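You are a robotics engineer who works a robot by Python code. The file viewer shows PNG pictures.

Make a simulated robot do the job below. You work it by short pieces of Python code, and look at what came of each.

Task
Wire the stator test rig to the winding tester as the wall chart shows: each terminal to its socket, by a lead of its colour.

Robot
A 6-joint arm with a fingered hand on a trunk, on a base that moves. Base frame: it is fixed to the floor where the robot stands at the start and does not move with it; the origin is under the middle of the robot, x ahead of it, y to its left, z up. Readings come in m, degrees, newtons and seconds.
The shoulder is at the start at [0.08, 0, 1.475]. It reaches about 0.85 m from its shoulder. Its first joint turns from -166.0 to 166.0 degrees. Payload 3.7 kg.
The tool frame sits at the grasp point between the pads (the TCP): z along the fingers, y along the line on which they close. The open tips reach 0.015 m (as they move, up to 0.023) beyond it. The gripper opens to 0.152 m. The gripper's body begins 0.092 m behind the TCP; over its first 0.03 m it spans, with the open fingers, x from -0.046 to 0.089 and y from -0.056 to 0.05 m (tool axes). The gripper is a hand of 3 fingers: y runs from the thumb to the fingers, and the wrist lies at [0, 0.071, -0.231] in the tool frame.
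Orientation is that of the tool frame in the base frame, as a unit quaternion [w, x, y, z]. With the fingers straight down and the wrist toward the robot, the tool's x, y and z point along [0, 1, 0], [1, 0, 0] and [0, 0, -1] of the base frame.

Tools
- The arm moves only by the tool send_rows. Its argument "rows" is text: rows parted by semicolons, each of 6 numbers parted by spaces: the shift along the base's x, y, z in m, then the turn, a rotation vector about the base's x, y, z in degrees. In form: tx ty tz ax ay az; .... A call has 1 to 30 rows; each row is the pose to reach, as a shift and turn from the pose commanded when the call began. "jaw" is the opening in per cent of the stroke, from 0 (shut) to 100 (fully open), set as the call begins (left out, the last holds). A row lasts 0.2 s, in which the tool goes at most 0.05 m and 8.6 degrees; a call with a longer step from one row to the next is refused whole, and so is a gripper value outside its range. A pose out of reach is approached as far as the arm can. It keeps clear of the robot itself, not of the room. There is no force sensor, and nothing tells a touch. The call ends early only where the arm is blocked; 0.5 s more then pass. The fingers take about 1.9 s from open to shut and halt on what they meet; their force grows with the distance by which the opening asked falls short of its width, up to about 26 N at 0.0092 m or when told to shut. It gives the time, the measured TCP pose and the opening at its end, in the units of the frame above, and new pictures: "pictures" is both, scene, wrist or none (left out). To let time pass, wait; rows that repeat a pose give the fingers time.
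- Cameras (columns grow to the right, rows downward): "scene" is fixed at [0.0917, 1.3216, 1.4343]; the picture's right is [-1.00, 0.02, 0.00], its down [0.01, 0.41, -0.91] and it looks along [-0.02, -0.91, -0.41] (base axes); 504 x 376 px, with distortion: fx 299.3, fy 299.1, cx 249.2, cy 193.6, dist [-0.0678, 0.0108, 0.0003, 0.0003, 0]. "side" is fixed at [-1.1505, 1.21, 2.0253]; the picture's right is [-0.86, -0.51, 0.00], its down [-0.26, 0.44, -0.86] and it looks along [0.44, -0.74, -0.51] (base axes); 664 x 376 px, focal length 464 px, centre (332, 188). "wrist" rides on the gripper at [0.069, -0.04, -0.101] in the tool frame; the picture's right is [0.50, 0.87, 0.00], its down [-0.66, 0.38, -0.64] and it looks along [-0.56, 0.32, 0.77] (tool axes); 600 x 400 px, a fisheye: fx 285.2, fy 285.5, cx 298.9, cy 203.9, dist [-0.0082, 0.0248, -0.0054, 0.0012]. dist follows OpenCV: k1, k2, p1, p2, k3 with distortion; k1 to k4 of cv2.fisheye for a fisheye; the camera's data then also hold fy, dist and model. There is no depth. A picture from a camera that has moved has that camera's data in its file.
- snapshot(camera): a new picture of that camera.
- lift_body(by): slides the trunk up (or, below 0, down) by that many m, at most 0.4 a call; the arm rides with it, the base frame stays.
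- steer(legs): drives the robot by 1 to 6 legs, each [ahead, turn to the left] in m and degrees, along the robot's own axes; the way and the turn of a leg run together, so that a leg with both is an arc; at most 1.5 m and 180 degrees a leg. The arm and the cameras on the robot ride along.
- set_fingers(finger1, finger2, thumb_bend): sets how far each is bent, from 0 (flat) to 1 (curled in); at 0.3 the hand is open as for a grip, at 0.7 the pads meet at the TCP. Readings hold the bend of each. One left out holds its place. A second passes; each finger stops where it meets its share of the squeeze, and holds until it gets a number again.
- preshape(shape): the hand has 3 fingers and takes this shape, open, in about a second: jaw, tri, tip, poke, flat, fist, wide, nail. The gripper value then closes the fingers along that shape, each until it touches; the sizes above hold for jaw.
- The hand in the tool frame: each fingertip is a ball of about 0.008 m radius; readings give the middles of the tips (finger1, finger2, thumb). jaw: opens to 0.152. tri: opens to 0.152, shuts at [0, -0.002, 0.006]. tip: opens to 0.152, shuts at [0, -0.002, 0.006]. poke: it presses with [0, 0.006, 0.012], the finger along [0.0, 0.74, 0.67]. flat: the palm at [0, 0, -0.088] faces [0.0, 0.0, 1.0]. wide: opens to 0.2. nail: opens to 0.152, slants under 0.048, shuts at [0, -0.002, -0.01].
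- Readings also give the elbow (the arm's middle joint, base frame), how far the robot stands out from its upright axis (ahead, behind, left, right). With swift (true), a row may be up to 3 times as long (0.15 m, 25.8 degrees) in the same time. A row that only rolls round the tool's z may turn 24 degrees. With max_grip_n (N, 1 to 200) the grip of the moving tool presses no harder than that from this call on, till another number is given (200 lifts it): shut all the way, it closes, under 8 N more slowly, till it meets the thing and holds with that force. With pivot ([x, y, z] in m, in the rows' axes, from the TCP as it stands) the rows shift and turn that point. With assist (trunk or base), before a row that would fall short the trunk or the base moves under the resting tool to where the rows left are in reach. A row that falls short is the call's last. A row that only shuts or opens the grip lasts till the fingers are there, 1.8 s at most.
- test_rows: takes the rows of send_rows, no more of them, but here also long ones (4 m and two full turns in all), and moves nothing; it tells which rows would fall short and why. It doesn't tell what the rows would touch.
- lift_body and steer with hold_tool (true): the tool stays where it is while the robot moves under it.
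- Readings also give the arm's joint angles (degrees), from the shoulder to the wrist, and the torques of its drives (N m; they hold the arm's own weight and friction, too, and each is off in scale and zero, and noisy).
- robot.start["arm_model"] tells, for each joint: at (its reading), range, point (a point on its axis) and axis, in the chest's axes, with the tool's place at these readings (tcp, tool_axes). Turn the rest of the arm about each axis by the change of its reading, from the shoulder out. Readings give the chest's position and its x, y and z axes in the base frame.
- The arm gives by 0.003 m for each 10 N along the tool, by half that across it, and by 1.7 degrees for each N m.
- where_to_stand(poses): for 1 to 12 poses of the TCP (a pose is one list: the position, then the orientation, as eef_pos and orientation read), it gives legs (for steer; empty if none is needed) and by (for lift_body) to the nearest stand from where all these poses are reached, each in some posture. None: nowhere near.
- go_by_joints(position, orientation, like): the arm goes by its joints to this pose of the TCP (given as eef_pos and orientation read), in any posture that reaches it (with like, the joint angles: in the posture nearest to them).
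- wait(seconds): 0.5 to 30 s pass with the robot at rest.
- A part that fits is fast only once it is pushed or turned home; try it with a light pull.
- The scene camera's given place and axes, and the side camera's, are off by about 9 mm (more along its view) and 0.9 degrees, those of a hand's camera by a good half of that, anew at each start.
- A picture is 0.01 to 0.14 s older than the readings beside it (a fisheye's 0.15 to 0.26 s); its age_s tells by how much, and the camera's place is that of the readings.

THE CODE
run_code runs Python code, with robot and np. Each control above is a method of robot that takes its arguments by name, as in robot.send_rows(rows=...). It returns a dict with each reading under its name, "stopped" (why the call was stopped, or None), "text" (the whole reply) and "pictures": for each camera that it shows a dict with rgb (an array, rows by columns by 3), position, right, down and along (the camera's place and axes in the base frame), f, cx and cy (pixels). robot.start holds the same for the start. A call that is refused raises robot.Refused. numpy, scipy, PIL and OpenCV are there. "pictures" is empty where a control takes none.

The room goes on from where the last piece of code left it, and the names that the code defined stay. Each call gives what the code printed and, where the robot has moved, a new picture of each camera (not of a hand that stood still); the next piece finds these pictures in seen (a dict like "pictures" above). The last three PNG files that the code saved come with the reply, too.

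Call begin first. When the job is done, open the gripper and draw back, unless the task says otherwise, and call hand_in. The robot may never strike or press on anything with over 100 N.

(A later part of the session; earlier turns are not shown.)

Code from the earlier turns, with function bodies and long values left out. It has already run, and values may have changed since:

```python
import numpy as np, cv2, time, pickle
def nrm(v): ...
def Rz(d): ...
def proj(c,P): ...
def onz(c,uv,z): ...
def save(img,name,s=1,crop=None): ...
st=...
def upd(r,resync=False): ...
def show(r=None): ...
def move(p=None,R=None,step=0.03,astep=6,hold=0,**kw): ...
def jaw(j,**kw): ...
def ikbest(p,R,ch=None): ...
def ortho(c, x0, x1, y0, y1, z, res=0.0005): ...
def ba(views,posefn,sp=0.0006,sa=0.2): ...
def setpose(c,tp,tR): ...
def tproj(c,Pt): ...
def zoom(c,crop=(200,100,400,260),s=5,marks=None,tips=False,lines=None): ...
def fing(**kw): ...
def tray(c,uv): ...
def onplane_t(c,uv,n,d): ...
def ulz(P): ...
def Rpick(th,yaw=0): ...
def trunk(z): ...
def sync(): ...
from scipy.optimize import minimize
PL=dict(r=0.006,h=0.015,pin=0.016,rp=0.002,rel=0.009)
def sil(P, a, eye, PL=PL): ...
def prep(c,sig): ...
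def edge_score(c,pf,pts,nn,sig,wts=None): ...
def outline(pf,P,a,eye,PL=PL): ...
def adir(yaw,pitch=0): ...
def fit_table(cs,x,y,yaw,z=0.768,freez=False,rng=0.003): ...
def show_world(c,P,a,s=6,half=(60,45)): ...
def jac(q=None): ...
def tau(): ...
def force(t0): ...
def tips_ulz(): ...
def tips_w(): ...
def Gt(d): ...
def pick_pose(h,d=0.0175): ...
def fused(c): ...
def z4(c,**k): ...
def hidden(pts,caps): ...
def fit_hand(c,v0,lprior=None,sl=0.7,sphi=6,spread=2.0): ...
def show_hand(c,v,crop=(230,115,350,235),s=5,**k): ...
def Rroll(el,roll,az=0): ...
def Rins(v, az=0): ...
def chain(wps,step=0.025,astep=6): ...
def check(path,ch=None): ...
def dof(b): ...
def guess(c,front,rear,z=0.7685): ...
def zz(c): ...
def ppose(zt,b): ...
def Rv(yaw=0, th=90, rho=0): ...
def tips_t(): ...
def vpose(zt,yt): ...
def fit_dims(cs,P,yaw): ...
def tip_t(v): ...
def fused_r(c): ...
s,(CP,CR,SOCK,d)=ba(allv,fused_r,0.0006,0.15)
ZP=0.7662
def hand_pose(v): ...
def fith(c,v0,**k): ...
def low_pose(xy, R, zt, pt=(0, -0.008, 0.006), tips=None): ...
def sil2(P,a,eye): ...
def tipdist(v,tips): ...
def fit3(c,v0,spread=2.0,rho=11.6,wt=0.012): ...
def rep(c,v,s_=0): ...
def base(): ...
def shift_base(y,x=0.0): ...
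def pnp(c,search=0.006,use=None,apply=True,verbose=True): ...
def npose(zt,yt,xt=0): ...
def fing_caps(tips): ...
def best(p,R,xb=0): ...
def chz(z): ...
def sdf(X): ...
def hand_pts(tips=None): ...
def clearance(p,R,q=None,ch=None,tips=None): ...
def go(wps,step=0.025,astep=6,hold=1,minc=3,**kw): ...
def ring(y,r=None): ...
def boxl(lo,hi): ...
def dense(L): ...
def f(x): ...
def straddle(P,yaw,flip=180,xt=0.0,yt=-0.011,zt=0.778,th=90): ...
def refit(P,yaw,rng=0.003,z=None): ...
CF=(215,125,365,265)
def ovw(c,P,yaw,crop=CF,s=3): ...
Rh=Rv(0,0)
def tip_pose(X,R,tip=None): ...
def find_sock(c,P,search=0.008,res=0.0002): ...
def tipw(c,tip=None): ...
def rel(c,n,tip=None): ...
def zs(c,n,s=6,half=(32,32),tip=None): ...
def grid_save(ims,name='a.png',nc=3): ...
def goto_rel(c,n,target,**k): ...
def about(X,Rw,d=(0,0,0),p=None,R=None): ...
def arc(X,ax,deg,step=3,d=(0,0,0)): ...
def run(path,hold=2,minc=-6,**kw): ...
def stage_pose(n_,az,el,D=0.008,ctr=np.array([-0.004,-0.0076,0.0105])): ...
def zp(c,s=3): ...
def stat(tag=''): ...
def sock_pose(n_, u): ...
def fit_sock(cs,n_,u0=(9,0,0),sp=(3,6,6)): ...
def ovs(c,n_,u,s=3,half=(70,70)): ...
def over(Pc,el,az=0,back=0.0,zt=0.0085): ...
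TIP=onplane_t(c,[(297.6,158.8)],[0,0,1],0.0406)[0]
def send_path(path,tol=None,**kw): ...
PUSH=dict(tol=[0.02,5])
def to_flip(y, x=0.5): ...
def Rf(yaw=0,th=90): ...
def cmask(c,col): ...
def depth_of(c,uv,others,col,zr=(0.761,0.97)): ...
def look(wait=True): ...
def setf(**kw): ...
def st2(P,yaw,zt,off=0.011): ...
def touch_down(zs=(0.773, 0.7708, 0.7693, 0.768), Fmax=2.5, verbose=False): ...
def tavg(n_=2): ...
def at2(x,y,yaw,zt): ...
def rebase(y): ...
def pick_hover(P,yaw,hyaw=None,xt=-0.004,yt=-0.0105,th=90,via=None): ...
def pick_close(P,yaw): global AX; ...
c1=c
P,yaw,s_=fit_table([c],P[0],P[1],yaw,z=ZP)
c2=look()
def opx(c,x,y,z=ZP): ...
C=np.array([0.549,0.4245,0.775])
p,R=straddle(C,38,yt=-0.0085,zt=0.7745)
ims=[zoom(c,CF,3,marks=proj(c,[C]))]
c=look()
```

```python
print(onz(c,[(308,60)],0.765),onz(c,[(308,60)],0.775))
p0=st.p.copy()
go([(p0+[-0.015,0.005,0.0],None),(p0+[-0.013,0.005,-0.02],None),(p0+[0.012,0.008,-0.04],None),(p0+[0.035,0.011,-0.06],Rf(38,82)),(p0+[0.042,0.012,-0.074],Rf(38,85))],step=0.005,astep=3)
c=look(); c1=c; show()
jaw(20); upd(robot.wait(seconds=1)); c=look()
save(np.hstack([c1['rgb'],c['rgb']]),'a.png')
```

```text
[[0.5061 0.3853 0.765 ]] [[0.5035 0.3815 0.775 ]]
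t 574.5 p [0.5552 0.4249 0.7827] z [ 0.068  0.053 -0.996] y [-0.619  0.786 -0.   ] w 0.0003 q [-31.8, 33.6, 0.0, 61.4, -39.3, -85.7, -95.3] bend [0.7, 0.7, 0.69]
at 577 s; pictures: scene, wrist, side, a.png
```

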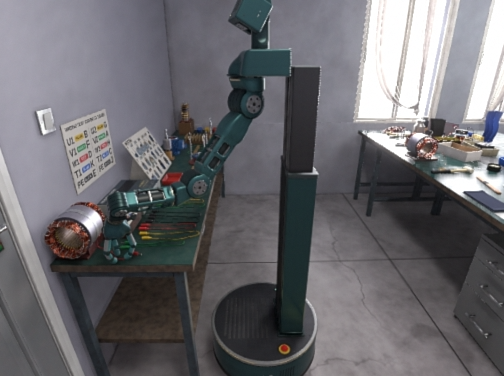

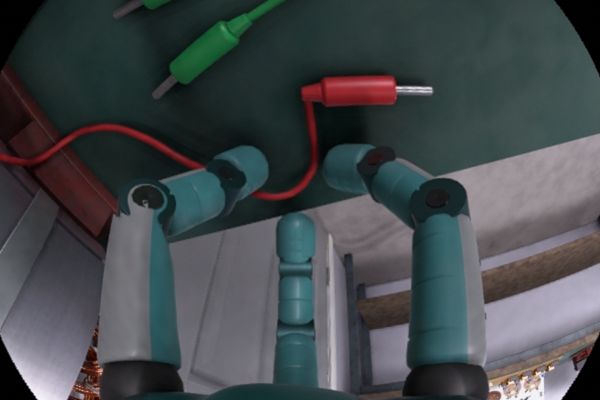

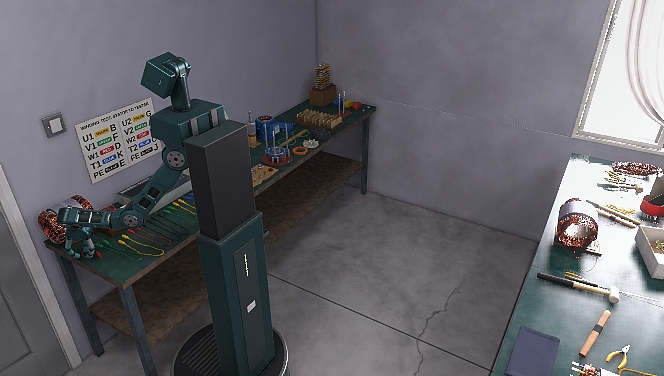

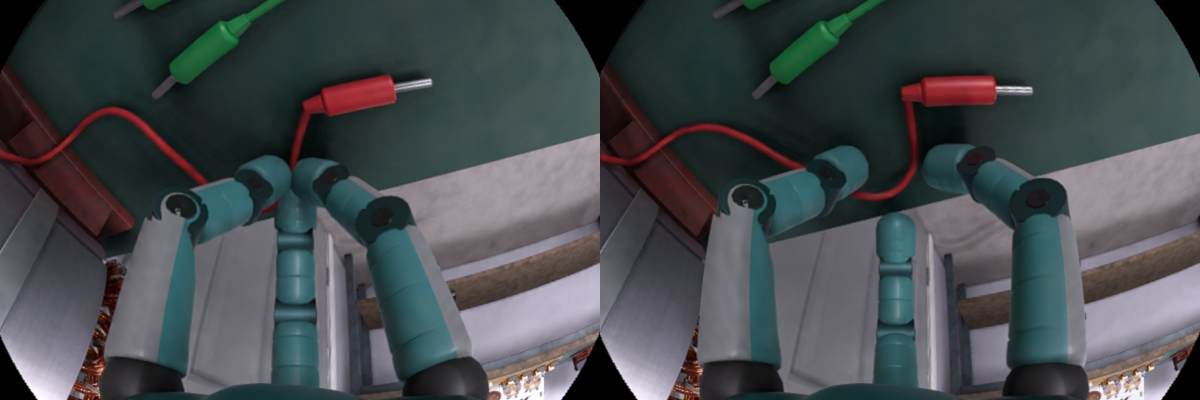

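```python
src=r'''
def from_flip(y,x=0.50,z=0.89):
    go([([x,y,z-0.02],Rf(0,58)),([x+0.02,y,z],Rv(0,25)@Rz(-175)),(None,Rv(0,25)@Rz(-120)),(None,Rv(0,25)@Rz(-60)),(None,Rv(0,25))],step=0.04,astep=8)
'''
open('h34.py','w').write(src); exec(src)
P,yaw=guess(c,(396,90),(324,91),ZP); P,yaw,s_=fit_table([c],P[0],P[1],yaw,z=ZP); print(P,yaw,s_)
go([(st.p+[-0.005,0,0.05],Rf(38,80))],step=0.01)
from_flip(0.33)
c,P,yaw=pick_hover(P,yaw,via=[([0.50,0.39,0.85],Rv(-20,65))]); ims=[ovw(c,P,yaw)]
c,im2,held=pick_close(P,yaw); grid_save(ims+im2)
```

```text
[0.5138 0.389  0.7662] 164.06404985506038 3.7745064290721007
plug [0.5146 0.3885 0.7662] yaw 164.5 score 3.38 tool [-3.5 -9.8 23. ]
clearance at table (20.3, 'dj1', 'table')
down at 0.768 [0.7687 0.7691 0.7701] [0.4 0.1 2. ]
plug [0.5157 0.3888 0.7662] yaw 164.0 score 3.31 tool [ -3.  -11.    8.5]
[[5.8, 3.2, 6.9], [-5.0, 3.5, 6.8], [0.3, -20.1, 5.0]]
[[5.8, 3.2, 6.9], [-5.0, 3.5, 6.8], [0.3, -20.1, 5.0]]
HELD
at 603 s; pictures: scene, wrist, side, a.png
```

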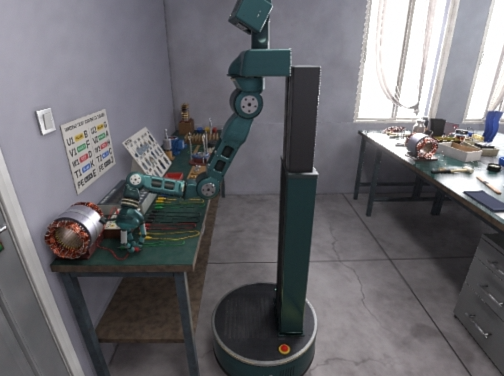

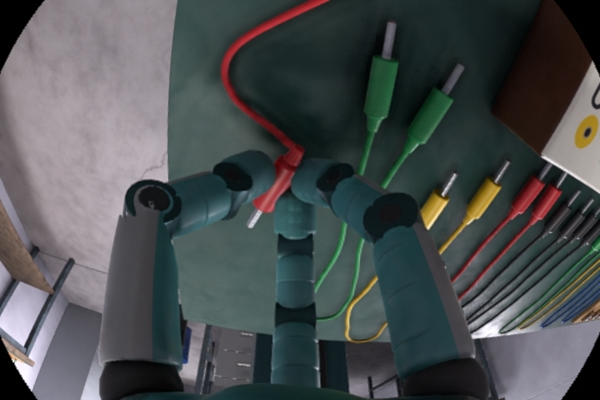

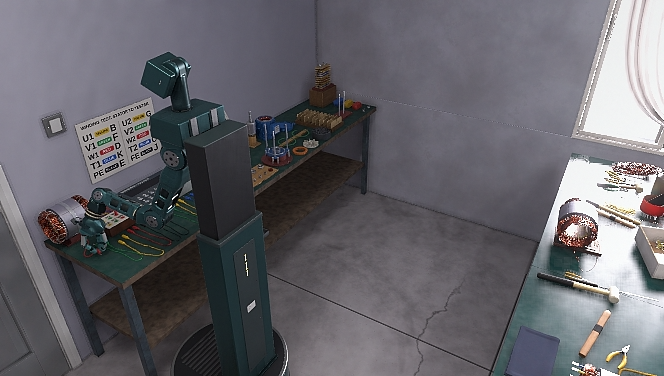

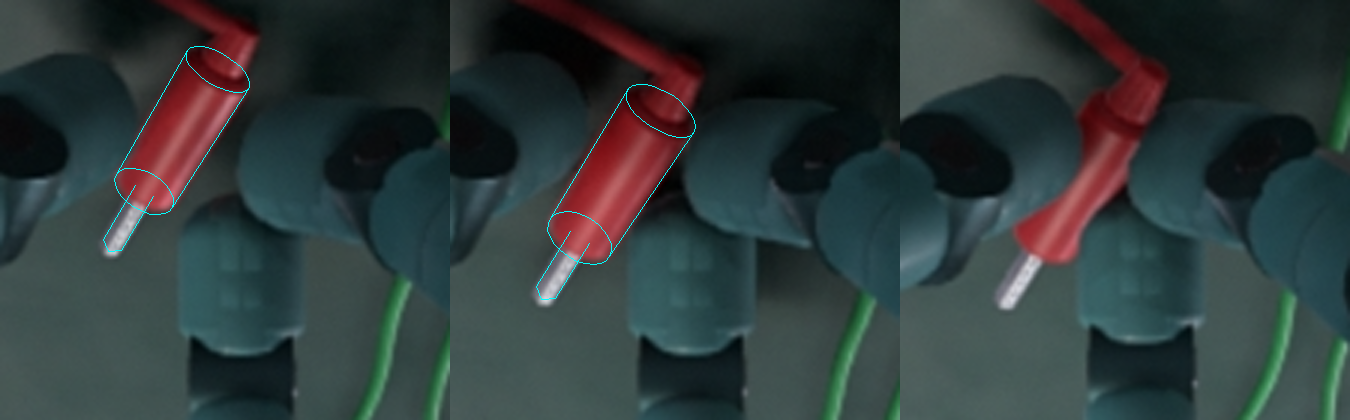

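```python
src=r'''
PL['pin']=0.0177
def fit_prior(c,mu,sd,wt=0.03,n=300):
    pf=lambda X:tproj(c,X); caps=fing_caps(c['tips']); mu=np.array(mu,float); sd=np.array(sd,float); S=np.array([1,1,1,3,3.])
    def mk(v):
        P,a=hand_pose(v); pts,nn,tag=sil2(P,a,CP); return (~hidden(pts,caps))*np.array([1,1.6,1.3,1.5,2.5,0.6])[tag]
    def sc(x,sig,w):
        v=x*S; P,a=hand_pose(v); pts,nn,tag=sil2(P,a,CP)
        if len(pts)!=len(w): w=mk(v)
        return -edge_score(c,pf,pts,nn,sig,w).sum()/max(w.sum(),35)+wt*(((v-mu)/sd)**2).sum()
    rng=np.random.default_rng(0); w=mk(mu)
    X=sorted([mu/S]+[(mu+rng.normal(size=5)*sd*1.3)/S for _ in range(n)],key=lambda x:sc(x,1.1,w))[:3]; best=None
    for x in X:
        for sig in (1.0,0.6):
            w=mk(x*S)
            s=minimize(sc,x,args=(sig,w),method='Nelder-Mead',options=dict(initial_simplex=np.vstack([x,x+np.eye(5)*0.5]),xatol=0.03,fatol=5e-4,maxfev=500)); x=s.x
        if best is None or s.fun<best[0]: best=(s.fun,x*S)
    return best[1],-best[0]
def side_tip(c):
    global TIP,VH
    t=c['tips']*1000; ym=(t[2,1]+(t[0,1]+t[1,1])/2)/2
    VH,s_=fit_prior(c,[AX*1000,ym,10,-90,0],[0.8,0.7,1.3,3,3])
    TIP=onplane_t(c,tproj(c,tip_t(VH)),[1,0,0],AX-PL['h']-PL['pin'])[0]
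    print('VH',VH.round(1),'score %.2f'%s_,'TIP',(TIP*1000).round(1),'px',tproj(c,TIP)[0].round(1))
def ovh(c,crop=(225,140,325,240),s=4):
    P,a=hand_pose(VH); return zoom(c,crop,s,lines=outline(lambda X:tproj(c,X),P,a,CP))
'''
open('h35.py','w').write(src); exec(src)
side_tip(c); ims=[ovh(c)]
n='U2'
go([([0.51,0.36,0.83],Rv(-10,70)),([0.53,0.30,0.865],Rv(0,30)),([0.55,0.255,0.87],Rv(0,8)),(tip_pose(SOCK[n]+[-0.008,0.002,0.008],Rh),Rh)],step=0.015,astep=5)
c=look(); pnp(c); print(tips_t()); side_tip(c); ims.append(ovh(c)); print(rel(c,n))
grid_save(ims)
```

```text
VH [ -3.1  -8.4  10.1 -91.8  -0.7] score 3.21 TIP [-35.2  -8.8   9. ] px [248.8 226. ]
pnp n=10 med 0.07 px max 0.1; true-cmd [0.1 1.4 1. ] [-0.02 -0.09 -0.  ]
[[5.8, 3.2, 6.9], [-5.0, 3.5, 6.8], [0.9, -19.4, 4.6]]
VH [ -3.2  -8.5  10.4 -92.9   0.3] score 2.35 TIP [-35.2  -8.4   8.6] px [249.3 226.8]
[-8.3  3.   9. ]
at 608 s; pictures: scene, wrist, side, a.png
```

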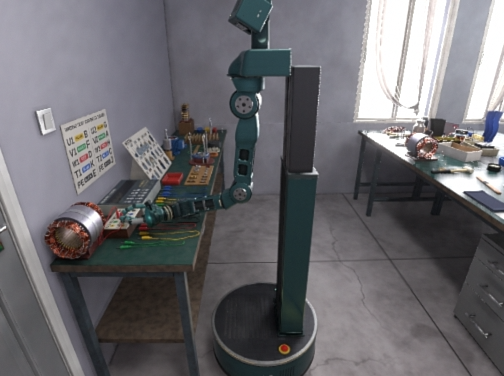

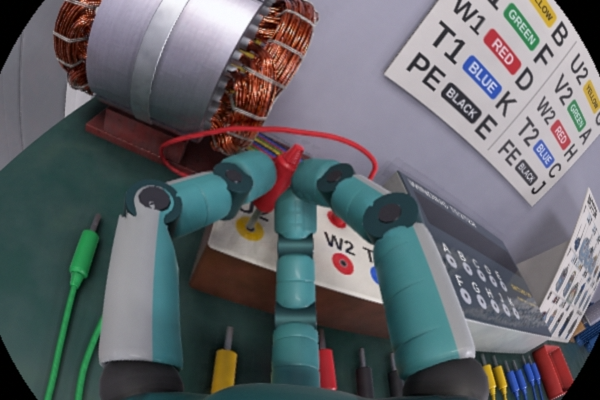

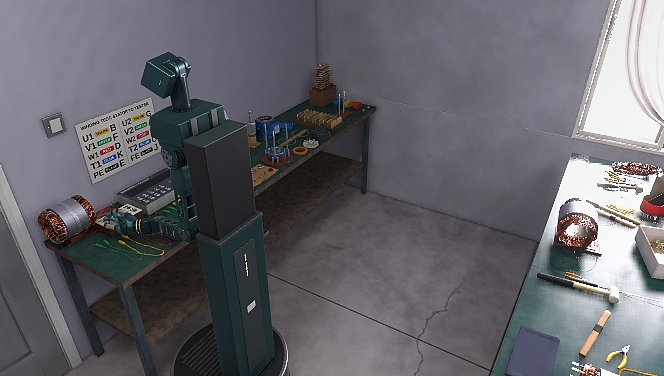

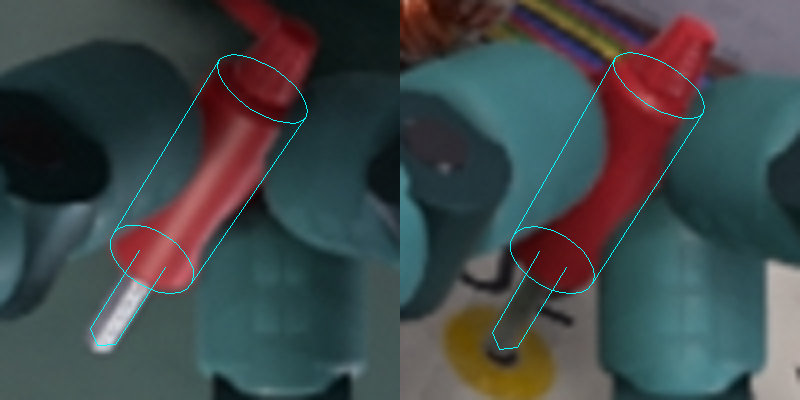

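```python
src=r'''
def see(n_,tag='',t0=None,pr=True):
    c=look(); d=pnp(c,verbose=False); F=force(t0) if t0 is not None else np.zeros(3)
    if pr: print(tag,rel(c,n_),'dev',((c['fp']-c['cp'])*1000).round(1),'F',F.round(1),'' if d is not None else 'NO PNP')
    return c,F
def servo(n_,target,tol=0.0004,it=4):
    for k in range(it):
        c,F=see(n_,pr=False); e=SOCK[n_]+np.array(target)-tipw(c)
        if np.abs(e).max()<tol: break
        move(st.p+e*(1 if k==0 else 0.8),step=0.004,hold=1)
    else: c,F=see(n_,pr=False)
    print('servo',k,rel(c,n_)); return c
def stage_in(n_,Dmax=0.0065,Fmax=6):
    dray=st.R@nrm(TIP-CP); dray/=-dray[2]
    c=servo(n_,-dray*0.002,tol=0.0005); ims=[zs(c,n_,s=5)]; t0=tavg(2)[0]
    goto_rel(c,n_,dray*0.0006); c,F=see(n_,'in',t0); ims.append(zs(c,n_,s=5))
    for k in range(7):
        r_=rel(c,n_)/1000
        move(st.p+[-r_[0]*0.5*(k<2),-r_[1]*0.5*(k<2),-0.0015],hold=1,**PUSH); c,F=see(n_,'dn',t0)
        if F[2]>Fmax or -rel(c,n_)[2]/1000>Dmax: break
    ims.append(zs(c,n_,s=5)); print(tips_t()); return c,ims
'''
open('h36.py','w').write(src); exec(src)
c,ims=stage_in(n); grid_save(ims)
```

```text
servo 1 [-1.9  0.8  2. ]
in [ 1.1 -0.4 -0.9] dev [0.8 1.5 0.6] F [ 0.5  0.6 -0.8] 
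dn [ 0.2 -0.5 -2.3] dev [0.5 1.2 0.7] F [1.9 0.8 1.5] 
dn [-0.3 -0.4 -2.5] dev [-0.   1.1  2. ] F [-1.1 -0.2  4.3] 
dn [-0.6 -0.5 -2.8] dev [-0.3  1.   3.2] F [-1.1 -0.3  6.3] 
[[6.2, 4.3, 7.7], [-4.7, 3.0, 6.2], [0.9, -19.4, 4.6]]
at 616 s; pictures: scene, wrist, side, a.png
```

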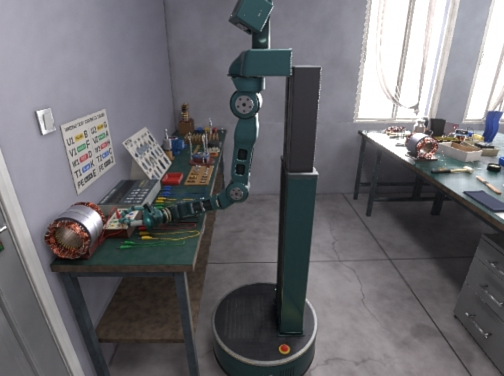

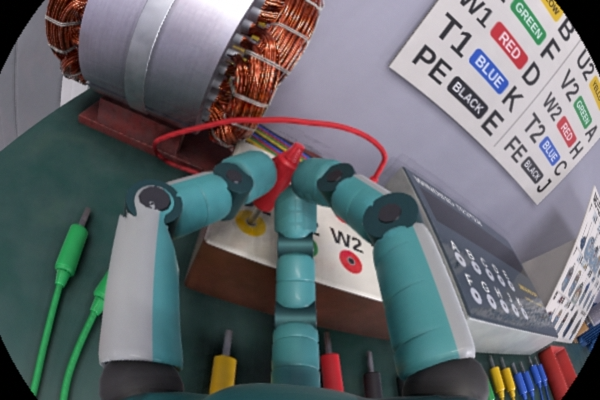

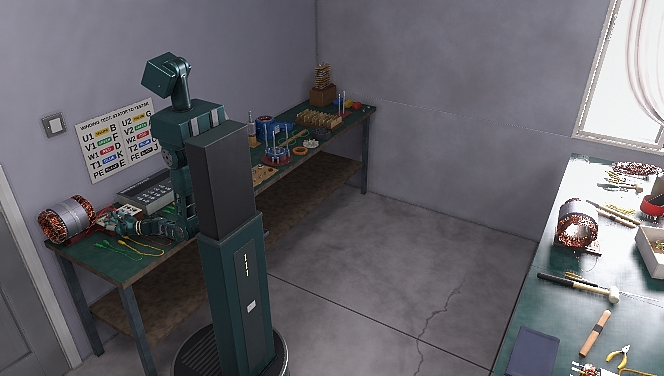

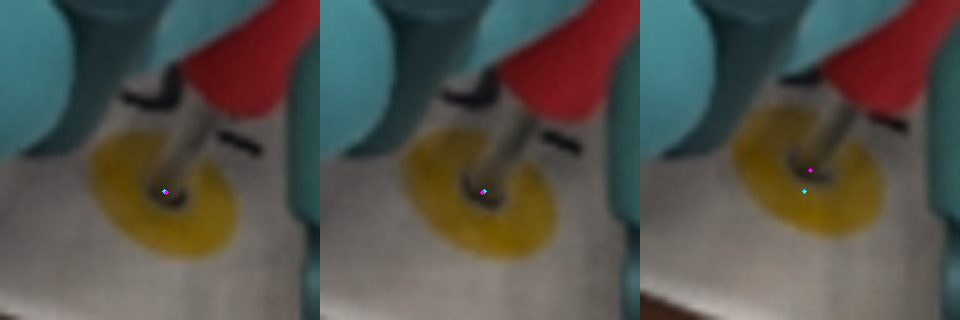

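```python
import inspect,glob,os
fs=sorted(glob.glob('/workdir/runs/start0/h*.py'),key=lambda s:int(os.path.basename(s)[1:-3]) if os.path.basename(s)[1:-3].isdigit() else 0)
print(fs)
tot=0
for f in fs:
    tot+=len(open(f).read())
print(tot)
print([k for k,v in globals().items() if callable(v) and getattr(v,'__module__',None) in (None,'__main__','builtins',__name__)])
print(st.p, st.R)
```

```text
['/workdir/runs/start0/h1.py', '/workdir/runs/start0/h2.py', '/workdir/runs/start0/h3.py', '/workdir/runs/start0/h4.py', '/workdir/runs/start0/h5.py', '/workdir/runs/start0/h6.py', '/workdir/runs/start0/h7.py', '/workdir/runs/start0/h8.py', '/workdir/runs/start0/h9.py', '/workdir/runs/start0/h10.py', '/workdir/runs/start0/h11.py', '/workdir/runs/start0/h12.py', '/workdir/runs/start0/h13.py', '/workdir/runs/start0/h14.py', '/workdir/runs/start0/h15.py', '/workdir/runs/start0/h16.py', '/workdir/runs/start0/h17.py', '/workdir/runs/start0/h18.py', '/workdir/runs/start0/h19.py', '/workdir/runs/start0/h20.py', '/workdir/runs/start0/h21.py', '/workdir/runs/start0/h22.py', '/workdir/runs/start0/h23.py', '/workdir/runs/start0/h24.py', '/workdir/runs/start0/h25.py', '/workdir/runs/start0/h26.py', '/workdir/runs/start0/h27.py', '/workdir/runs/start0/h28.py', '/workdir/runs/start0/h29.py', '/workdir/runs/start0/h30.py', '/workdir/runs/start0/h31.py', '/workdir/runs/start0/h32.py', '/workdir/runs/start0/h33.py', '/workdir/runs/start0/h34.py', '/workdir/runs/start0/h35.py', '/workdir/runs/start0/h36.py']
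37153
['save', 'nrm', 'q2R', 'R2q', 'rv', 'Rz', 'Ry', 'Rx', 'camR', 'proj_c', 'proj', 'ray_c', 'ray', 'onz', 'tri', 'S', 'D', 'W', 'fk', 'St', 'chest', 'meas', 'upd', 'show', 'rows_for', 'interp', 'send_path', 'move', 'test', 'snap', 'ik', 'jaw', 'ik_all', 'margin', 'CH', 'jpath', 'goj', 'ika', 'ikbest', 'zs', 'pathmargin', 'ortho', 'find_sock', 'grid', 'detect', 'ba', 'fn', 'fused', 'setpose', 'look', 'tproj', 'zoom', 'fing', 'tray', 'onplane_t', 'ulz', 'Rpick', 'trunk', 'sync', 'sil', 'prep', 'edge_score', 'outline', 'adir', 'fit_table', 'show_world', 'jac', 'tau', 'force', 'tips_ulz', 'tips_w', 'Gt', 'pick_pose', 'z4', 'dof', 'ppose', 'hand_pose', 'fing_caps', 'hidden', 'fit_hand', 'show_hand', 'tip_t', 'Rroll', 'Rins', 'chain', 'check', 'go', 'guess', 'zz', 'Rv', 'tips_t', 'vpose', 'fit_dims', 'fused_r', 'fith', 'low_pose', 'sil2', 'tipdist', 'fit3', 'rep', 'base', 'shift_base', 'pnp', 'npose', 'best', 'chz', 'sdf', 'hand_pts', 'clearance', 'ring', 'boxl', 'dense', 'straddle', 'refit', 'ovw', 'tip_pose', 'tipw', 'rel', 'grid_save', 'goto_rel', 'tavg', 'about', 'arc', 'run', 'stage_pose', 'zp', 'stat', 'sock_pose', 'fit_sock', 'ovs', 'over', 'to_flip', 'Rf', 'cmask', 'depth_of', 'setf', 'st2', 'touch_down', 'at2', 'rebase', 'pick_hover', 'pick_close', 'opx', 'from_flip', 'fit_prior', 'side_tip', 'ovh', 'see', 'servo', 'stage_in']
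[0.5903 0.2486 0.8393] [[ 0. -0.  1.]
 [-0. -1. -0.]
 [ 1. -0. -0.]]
at 616 s; pictures: none, as the robot has not moved
```

```python
for f in fs[:14]:
    print('#####',os.path.basename(f)); print(open(f).read())
```

```text
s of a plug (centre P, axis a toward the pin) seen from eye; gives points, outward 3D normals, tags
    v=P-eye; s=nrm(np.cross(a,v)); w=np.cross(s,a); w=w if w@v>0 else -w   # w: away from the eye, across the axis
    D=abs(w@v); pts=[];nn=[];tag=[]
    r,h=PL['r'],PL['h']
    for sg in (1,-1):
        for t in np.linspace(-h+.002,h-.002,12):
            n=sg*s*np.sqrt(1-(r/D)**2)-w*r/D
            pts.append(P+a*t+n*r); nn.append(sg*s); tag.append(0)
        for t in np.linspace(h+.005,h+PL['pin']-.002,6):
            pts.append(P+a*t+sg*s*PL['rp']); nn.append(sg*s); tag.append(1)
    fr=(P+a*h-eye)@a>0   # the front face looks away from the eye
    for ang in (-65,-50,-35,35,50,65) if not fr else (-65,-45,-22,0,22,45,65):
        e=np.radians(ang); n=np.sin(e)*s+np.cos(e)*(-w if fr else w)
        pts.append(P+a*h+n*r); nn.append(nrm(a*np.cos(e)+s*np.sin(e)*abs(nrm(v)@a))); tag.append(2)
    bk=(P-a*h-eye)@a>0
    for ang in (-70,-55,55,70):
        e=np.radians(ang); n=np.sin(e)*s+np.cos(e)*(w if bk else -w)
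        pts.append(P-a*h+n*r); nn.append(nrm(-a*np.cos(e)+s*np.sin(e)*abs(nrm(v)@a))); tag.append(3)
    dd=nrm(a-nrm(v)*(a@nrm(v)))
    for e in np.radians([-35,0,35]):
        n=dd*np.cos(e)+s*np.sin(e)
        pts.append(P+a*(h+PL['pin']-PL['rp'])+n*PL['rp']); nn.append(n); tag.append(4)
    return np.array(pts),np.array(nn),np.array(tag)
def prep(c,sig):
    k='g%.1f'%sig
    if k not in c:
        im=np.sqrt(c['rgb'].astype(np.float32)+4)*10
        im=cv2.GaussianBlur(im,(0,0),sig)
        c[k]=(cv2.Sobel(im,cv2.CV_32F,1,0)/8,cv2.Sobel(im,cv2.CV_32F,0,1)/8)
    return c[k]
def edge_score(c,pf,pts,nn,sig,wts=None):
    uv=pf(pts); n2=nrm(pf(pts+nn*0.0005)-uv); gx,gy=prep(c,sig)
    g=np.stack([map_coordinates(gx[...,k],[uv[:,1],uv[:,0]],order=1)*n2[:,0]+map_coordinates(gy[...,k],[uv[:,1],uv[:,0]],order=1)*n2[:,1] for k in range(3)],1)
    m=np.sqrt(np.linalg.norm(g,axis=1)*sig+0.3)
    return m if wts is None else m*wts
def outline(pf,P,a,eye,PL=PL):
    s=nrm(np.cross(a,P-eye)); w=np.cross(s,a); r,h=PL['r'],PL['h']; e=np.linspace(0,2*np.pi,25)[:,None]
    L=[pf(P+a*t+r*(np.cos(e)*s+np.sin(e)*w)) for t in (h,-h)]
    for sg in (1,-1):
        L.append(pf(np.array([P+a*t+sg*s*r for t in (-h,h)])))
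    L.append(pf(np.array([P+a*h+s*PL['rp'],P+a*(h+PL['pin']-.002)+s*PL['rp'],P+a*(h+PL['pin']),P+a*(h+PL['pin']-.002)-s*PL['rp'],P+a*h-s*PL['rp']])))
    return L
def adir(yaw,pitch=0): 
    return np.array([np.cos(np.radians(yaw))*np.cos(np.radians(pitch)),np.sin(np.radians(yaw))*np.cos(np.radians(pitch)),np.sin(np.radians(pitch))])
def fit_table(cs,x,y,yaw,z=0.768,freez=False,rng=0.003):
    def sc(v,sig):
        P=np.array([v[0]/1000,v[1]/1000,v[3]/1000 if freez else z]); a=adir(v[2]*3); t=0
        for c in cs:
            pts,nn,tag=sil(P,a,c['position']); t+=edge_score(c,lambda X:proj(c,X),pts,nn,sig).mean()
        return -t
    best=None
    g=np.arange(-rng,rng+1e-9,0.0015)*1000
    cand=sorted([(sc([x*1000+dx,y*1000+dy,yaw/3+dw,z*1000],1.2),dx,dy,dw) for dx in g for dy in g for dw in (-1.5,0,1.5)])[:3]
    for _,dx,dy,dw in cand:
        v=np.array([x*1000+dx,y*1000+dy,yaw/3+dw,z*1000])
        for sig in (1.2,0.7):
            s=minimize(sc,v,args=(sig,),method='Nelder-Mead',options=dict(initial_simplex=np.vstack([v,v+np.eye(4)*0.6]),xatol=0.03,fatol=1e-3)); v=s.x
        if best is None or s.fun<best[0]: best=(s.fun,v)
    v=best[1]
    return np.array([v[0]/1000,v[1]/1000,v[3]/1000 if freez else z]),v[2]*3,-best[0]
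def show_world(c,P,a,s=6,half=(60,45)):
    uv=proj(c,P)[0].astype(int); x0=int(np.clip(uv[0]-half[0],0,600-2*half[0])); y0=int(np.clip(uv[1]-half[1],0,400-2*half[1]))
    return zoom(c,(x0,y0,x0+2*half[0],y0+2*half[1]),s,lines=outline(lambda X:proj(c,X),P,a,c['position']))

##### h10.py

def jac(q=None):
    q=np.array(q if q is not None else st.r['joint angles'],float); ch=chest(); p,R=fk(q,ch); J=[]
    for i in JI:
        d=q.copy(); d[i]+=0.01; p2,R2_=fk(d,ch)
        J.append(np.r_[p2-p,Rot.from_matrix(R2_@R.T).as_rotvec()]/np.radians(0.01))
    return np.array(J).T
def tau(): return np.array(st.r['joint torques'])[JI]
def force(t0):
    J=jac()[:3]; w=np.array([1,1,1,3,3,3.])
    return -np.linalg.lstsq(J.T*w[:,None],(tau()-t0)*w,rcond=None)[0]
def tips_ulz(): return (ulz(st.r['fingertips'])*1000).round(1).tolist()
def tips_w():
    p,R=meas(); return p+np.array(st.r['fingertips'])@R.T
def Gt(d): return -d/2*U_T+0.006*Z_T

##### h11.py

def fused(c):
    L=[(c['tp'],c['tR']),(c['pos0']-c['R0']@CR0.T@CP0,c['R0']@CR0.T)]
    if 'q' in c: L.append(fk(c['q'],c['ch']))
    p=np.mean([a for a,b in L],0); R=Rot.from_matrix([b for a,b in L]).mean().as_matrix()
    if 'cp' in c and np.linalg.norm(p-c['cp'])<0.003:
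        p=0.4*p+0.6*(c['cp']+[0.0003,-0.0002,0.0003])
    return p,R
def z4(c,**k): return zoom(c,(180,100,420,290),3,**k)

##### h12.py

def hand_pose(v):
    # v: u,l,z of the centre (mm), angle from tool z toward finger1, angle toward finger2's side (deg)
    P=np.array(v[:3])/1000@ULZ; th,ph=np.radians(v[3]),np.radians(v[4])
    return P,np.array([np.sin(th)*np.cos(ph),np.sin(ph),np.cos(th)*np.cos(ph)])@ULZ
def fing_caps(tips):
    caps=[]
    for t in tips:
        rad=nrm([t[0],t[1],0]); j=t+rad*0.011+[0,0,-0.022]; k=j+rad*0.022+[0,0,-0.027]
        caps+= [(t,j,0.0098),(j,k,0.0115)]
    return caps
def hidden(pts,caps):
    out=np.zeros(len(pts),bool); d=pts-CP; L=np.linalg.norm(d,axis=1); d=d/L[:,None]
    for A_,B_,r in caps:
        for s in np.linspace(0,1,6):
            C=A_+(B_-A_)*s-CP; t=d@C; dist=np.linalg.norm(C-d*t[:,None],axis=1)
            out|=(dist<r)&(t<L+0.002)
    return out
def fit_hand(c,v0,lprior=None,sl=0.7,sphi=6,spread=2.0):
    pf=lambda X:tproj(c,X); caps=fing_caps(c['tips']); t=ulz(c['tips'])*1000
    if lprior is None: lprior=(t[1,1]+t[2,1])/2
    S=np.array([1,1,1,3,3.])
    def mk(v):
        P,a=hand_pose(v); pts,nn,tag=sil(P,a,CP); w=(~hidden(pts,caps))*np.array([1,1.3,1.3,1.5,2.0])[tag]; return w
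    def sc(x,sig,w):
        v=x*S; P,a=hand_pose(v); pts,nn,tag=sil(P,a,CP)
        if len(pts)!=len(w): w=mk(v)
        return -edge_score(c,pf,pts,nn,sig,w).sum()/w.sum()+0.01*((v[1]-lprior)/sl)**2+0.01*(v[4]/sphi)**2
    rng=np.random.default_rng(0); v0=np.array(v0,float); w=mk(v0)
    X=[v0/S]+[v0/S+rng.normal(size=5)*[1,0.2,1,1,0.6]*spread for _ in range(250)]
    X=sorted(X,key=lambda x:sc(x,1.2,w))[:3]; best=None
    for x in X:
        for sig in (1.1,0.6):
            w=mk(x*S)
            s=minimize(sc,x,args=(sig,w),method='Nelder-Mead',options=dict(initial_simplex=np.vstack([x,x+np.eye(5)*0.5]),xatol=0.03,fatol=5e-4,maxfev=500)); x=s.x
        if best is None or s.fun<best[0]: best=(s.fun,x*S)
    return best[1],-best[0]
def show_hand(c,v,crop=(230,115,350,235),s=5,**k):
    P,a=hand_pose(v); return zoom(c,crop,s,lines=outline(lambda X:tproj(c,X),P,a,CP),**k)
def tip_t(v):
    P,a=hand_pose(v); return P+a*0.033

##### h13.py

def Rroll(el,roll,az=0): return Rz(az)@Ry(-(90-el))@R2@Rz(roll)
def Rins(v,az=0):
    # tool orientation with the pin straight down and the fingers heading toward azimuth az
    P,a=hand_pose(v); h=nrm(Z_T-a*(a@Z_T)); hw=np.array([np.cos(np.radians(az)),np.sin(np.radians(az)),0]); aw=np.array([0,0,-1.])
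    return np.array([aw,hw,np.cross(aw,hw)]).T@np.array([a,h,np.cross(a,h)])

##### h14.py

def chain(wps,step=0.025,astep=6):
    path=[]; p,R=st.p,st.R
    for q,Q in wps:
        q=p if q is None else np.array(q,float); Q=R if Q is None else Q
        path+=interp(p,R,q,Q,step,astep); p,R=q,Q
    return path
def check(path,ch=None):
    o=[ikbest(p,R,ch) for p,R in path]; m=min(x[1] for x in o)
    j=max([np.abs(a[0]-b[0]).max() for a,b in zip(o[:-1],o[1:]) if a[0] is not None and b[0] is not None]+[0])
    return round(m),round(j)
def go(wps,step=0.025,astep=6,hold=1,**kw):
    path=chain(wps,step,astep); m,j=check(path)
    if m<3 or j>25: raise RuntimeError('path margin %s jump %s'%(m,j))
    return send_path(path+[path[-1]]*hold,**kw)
at 616 s; pictures: none, as the robot has not moved
```

```python
for f in fs[14:26]:
    print('#####',os.path.basename(f)); print(open(f).read())
```

```text
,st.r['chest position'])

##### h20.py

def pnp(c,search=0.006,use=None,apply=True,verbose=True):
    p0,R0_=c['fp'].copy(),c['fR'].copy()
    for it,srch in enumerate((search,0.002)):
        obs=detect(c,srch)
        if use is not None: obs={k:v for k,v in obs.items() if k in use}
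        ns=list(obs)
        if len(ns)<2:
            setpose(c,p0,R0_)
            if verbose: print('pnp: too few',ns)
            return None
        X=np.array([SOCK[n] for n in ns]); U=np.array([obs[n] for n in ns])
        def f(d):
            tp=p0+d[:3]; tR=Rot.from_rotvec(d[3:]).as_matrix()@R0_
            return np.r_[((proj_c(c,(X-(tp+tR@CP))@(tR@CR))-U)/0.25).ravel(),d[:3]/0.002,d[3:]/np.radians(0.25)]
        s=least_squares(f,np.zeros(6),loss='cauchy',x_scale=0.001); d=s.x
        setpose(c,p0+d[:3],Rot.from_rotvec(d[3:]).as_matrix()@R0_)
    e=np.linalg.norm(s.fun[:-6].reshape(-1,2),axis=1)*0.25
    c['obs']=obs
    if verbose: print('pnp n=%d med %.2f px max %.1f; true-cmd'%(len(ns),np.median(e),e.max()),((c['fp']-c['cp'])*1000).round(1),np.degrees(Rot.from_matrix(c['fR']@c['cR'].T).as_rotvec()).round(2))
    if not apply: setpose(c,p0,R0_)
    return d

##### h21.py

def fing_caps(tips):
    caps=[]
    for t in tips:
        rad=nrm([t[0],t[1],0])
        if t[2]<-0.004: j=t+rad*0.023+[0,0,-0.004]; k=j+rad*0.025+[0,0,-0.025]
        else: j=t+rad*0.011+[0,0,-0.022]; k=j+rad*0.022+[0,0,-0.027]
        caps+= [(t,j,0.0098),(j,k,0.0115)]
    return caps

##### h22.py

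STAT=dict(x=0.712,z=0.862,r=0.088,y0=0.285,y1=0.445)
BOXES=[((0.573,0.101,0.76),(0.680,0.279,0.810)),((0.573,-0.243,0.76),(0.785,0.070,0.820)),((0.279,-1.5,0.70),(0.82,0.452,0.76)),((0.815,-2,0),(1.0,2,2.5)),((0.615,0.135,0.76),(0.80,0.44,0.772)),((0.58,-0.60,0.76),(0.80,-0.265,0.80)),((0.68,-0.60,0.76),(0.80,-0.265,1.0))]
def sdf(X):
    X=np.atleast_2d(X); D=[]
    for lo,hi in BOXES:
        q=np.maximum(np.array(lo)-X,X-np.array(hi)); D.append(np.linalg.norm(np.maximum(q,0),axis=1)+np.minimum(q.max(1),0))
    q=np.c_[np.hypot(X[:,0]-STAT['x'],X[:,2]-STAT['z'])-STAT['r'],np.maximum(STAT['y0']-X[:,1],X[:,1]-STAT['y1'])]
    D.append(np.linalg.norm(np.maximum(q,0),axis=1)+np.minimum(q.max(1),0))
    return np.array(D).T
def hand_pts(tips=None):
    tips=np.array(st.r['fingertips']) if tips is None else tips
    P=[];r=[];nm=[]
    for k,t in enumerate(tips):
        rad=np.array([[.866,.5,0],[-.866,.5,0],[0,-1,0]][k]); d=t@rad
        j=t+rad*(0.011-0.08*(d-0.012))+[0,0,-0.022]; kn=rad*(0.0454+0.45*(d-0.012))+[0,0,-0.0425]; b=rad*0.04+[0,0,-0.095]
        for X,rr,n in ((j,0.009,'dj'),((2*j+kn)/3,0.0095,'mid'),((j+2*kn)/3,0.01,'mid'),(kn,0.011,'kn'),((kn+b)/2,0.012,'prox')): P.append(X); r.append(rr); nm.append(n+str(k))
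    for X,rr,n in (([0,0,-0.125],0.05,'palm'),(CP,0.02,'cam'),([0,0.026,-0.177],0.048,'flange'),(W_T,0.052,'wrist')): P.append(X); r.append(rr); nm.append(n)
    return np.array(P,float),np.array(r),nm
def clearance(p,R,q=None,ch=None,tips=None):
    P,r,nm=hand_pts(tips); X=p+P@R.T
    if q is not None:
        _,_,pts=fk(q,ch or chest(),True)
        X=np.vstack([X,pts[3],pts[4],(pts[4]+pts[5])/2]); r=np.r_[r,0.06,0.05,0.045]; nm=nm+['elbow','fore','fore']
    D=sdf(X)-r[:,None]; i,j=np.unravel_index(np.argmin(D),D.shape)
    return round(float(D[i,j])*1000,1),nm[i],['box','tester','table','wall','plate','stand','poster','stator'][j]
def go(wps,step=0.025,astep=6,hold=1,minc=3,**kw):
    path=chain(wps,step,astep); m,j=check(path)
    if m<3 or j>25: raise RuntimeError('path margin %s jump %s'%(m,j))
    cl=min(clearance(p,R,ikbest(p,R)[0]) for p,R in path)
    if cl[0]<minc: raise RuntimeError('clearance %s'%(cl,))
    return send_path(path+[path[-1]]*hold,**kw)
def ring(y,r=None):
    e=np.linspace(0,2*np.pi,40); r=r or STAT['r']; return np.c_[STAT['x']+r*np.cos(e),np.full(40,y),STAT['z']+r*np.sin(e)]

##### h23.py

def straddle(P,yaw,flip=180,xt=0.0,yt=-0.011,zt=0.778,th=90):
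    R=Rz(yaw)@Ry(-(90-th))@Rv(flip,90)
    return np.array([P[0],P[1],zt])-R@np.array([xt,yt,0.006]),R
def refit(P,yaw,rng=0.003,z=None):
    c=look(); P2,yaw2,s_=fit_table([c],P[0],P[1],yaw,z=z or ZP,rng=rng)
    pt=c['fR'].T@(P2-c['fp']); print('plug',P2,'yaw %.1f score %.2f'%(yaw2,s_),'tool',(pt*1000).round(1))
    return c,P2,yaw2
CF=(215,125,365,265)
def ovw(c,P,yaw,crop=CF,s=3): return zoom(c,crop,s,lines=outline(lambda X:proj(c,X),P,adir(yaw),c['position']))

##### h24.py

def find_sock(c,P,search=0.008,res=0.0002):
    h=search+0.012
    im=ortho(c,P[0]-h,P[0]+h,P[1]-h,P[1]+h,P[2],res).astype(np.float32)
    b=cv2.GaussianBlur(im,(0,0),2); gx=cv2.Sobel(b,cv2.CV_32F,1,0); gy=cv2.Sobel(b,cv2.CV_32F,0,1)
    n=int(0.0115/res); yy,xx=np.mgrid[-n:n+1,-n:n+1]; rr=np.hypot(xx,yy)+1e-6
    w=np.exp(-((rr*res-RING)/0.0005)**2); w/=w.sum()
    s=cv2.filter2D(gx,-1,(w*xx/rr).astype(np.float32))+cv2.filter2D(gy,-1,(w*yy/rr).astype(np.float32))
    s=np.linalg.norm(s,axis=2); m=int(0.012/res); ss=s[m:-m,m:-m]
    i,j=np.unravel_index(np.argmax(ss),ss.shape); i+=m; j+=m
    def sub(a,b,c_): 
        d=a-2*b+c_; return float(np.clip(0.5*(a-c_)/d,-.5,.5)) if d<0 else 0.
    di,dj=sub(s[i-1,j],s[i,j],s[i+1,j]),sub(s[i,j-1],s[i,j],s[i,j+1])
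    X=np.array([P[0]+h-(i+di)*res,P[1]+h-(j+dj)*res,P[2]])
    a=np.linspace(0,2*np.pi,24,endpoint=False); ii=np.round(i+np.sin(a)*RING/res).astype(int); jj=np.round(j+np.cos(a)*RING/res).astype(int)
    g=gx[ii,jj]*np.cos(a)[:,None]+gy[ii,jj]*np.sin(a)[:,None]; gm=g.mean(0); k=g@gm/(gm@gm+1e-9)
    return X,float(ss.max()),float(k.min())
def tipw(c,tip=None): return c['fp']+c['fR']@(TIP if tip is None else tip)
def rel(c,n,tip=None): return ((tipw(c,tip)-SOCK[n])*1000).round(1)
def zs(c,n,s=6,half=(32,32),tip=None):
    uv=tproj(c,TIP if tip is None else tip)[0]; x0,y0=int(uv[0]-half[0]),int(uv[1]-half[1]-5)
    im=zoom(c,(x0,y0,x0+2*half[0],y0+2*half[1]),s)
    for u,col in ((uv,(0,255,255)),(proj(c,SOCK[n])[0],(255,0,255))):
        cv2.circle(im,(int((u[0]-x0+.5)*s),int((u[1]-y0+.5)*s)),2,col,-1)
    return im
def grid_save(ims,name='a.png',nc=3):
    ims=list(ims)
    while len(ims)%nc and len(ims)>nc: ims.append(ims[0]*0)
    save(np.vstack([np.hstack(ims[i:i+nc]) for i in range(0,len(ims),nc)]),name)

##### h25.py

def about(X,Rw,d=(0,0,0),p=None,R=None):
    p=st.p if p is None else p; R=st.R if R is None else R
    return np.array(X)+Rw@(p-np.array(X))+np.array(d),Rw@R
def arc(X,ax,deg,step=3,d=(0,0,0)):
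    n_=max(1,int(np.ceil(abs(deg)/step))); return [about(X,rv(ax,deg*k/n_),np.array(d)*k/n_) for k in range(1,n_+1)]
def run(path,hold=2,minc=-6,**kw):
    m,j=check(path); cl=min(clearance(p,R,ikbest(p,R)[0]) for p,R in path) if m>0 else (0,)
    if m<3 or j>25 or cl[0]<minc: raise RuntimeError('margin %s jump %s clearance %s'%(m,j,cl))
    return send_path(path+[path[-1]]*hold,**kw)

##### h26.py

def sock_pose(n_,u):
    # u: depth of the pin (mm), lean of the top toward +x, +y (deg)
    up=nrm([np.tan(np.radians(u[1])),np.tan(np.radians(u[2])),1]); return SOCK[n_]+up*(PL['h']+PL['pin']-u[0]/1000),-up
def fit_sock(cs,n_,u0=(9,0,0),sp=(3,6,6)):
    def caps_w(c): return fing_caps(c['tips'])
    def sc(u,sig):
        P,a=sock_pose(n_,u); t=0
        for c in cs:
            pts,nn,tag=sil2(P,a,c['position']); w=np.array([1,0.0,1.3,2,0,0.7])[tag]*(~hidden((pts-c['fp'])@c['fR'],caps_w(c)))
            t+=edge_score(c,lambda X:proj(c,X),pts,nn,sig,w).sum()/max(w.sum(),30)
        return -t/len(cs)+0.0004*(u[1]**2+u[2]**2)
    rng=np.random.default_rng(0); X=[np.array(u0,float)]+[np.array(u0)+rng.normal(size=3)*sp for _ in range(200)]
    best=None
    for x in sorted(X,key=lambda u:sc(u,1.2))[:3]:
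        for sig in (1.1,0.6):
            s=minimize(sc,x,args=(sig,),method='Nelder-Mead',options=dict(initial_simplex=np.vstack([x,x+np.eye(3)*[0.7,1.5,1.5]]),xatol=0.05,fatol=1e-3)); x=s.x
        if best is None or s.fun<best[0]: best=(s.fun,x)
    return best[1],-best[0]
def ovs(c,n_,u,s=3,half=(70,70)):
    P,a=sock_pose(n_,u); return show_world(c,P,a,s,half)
at 616 s; pictures: none, as the robot has not moved
```

```python
for f in fs[26:]:
    print('#####',os.path.basename(f)); print(open(f).read())
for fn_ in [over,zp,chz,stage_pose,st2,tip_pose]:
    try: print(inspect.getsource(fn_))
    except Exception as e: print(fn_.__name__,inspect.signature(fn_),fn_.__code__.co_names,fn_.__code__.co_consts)
print(Rh,TIP,AX,PUSH)
```

```text
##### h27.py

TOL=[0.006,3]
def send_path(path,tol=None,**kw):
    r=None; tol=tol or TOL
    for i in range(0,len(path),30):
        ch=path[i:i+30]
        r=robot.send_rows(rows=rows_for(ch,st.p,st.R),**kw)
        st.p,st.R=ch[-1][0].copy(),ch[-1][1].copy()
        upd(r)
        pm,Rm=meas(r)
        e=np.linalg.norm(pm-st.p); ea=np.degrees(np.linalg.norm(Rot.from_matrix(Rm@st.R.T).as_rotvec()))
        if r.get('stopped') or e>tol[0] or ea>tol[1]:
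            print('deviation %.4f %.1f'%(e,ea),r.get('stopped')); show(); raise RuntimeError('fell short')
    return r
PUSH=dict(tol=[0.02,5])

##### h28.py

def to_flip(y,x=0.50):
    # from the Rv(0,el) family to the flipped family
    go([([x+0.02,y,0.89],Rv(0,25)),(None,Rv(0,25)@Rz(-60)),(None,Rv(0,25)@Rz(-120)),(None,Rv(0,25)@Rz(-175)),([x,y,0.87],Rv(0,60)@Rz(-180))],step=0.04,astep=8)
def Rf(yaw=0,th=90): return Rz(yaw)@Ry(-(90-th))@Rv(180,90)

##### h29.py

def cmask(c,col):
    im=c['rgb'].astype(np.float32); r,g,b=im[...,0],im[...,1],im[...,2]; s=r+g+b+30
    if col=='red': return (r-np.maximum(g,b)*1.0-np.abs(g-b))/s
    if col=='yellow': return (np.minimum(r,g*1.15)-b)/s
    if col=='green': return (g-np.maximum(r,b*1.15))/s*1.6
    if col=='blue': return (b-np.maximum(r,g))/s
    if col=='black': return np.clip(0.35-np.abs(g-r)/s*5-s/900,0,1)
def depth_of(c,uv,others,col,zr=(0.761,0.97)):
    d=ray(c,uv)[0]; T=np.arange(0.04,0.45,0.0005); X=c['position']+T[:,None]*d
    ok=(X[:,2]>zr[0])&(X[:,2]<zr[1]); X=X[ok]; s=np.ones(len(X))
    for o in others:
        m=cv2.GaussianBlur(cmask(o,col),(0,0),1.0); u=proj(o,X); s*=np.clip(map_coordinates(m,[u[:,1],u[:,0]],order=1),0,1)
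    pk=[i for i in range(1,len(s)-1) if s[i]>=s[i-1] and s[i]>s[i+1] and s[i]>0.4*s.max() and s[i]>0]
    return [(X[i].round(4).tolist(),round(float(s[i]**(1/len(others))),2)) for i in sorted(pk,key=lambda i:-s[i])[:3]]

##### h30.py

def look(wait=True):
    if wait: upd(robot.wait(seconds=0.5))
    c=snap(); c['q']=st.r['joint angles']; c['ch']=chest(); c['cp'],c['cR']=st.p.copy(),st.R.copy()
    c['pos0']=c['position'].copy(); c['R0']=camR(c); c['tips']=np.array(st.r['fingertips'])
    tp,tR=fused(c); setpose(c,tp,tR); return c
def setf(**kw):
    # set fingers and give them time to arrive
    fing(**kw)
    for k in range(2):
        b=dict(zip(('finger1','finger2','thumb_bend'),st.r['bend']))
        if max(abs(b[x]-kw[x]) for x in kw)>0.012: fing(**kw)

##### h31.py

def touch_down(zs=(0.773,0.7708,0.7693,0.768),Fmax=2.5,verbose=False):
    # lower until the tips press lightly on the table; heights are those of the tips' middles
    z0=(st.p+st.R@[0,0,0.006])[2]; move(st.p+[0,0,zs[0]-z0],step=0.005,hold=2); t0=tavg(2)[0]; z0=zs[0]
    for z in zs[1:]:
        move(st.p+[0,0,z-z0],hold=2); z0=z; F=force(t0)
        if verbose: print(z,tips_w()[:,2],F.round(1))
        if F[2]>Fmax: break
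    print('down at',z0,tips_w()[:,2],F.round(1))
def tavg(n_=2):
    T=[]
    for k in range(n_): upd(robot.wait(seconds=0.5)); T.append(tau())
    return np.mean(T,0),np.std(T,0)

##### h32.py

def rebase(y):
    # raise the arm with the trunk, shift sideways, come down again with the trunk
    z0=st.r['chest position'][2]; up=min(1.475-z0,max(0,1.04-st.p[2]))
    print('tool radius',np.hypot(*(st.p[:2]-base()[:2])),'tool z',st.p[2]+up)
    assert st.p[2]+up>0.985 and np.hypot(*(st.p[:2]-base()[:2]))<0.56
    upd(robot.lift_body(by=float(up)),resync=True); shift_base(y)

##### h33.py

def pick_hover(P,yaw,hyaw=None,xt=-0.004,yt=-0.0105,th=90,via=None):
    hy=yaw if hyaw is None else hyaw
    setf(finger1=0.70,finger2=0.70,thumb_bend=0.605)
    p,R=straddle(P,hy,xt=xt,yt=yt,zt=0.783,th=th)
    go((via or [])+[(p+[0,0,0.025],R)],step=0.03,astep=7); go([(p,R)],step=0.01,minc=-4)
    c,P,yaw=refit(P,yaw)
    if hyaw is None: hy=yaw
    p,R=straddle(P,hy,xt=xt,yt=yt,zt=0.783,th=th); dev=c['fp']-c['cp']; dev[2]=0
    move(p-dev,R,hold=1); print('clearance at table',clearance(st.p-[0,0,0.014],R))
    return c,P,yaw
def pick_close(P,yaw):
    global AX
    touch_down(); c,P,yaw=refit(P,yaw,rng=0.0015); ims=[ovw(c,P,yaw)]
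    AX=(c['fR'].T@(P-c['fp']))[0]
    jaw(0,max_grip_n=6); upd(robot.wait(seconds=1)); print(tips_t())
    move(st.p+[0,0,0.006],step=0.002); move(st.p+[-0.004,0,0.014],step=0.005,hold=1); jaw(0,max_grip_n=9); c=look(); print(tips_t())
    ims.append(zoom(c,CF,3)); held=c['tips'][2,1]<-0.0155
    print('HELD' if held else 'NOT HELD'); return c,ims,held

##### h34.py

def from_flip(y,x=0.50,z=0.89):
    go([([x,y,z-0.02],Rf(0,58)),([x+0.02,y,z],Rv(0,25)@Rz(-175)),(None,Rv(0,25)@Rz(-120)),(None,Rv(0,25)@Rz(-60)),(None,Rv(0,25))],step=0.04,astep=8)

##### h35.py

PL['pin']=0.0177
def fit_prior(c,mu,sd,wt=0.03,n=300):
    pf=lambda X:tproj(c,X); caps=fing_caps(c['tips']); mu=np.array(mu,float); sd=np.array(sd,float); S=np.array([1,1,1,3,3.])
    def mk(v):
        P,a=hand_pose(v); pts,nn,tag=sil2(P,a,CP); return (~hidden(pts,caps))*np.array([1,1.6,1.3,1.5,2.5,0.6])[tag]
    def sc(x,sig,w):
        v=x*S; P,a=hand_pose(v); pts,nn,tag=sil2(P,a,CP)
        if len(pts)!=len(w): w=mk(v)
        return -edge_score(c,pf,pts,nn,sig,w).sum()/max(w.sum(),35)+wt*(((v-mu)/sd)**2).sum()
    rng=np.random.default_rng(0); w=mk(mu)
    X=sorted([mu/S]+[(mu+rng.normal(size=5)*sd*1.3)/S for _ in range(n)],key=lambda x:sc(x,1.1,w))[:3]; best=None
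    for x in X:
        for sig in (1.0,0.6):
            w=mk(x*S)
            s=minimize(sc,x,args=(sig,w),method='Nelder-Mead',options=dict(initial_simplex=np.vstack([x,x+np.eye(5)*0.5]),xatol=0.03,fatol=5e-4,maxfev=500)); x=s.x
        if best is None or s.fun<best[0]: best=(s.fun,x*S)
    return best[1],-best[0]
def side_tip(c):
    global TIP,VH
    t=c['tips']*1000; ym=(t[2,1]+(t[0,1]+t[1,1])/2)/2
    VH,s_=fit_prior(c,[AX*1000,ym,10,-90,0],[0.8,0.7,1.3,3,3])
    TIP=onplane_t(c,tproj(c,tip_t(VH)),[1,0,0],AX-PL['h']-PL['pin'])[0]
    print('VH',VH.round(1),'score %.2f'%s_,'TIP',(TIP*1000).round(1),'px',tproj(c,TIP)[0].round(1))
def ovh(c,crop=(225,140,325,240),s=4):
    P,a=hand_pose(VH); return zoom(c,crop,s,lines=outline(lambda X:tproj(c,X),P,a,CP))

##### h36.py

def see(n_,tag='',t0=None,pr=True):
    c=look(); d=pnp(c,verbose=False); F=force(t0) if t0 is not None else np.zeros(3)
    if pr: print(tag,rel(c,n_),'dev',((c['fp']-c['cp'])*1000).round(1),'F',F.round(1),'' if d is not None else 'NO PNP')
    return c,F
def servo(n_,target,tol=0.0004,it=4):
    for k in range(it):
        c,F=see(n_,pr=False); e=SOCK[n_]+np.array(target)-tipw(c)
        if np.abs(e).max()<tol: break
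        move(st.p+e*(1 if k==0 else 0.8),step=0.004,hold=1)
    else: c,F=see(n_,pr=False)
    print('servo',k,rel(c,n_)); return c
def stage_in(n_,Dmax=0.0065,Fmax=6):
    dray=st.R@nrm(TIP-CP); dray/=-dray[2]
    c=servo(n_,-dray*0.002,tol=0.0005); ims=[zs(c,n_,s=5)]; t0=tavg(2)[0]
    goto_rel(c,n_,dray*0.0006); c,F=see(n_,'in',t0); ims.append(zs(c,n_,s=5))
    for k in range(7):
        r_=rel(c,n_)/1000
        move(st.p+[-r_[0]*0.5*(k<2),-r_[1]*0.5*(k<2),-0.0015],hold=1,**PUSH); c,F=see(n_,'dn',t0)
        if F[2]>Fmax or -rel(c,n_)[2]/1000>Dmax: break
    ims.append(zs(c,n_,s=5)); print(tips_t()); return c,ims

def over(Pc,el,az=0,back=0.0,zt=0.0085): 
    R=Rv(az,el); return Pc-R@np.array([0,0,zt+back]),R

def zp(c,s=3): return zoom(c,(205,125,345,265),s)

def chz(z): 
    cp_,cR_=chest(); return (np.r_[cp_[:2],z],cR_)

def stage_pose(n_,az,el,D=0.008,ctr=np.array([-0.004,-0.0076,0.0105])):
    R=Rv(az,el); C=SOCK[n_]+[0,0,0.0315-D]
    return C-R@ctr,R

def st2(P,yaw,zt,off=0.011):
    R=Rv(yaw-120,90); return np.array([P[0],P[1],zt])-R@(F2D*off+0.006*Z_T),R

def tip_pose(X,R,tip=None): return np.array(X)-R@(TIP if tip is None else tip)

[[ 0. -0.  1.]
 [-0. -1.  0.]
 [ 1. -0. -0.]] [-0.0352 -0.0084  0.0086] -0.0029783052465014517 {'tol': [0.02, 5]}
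at 616 s; pictures: none, as the robot has not moved
```

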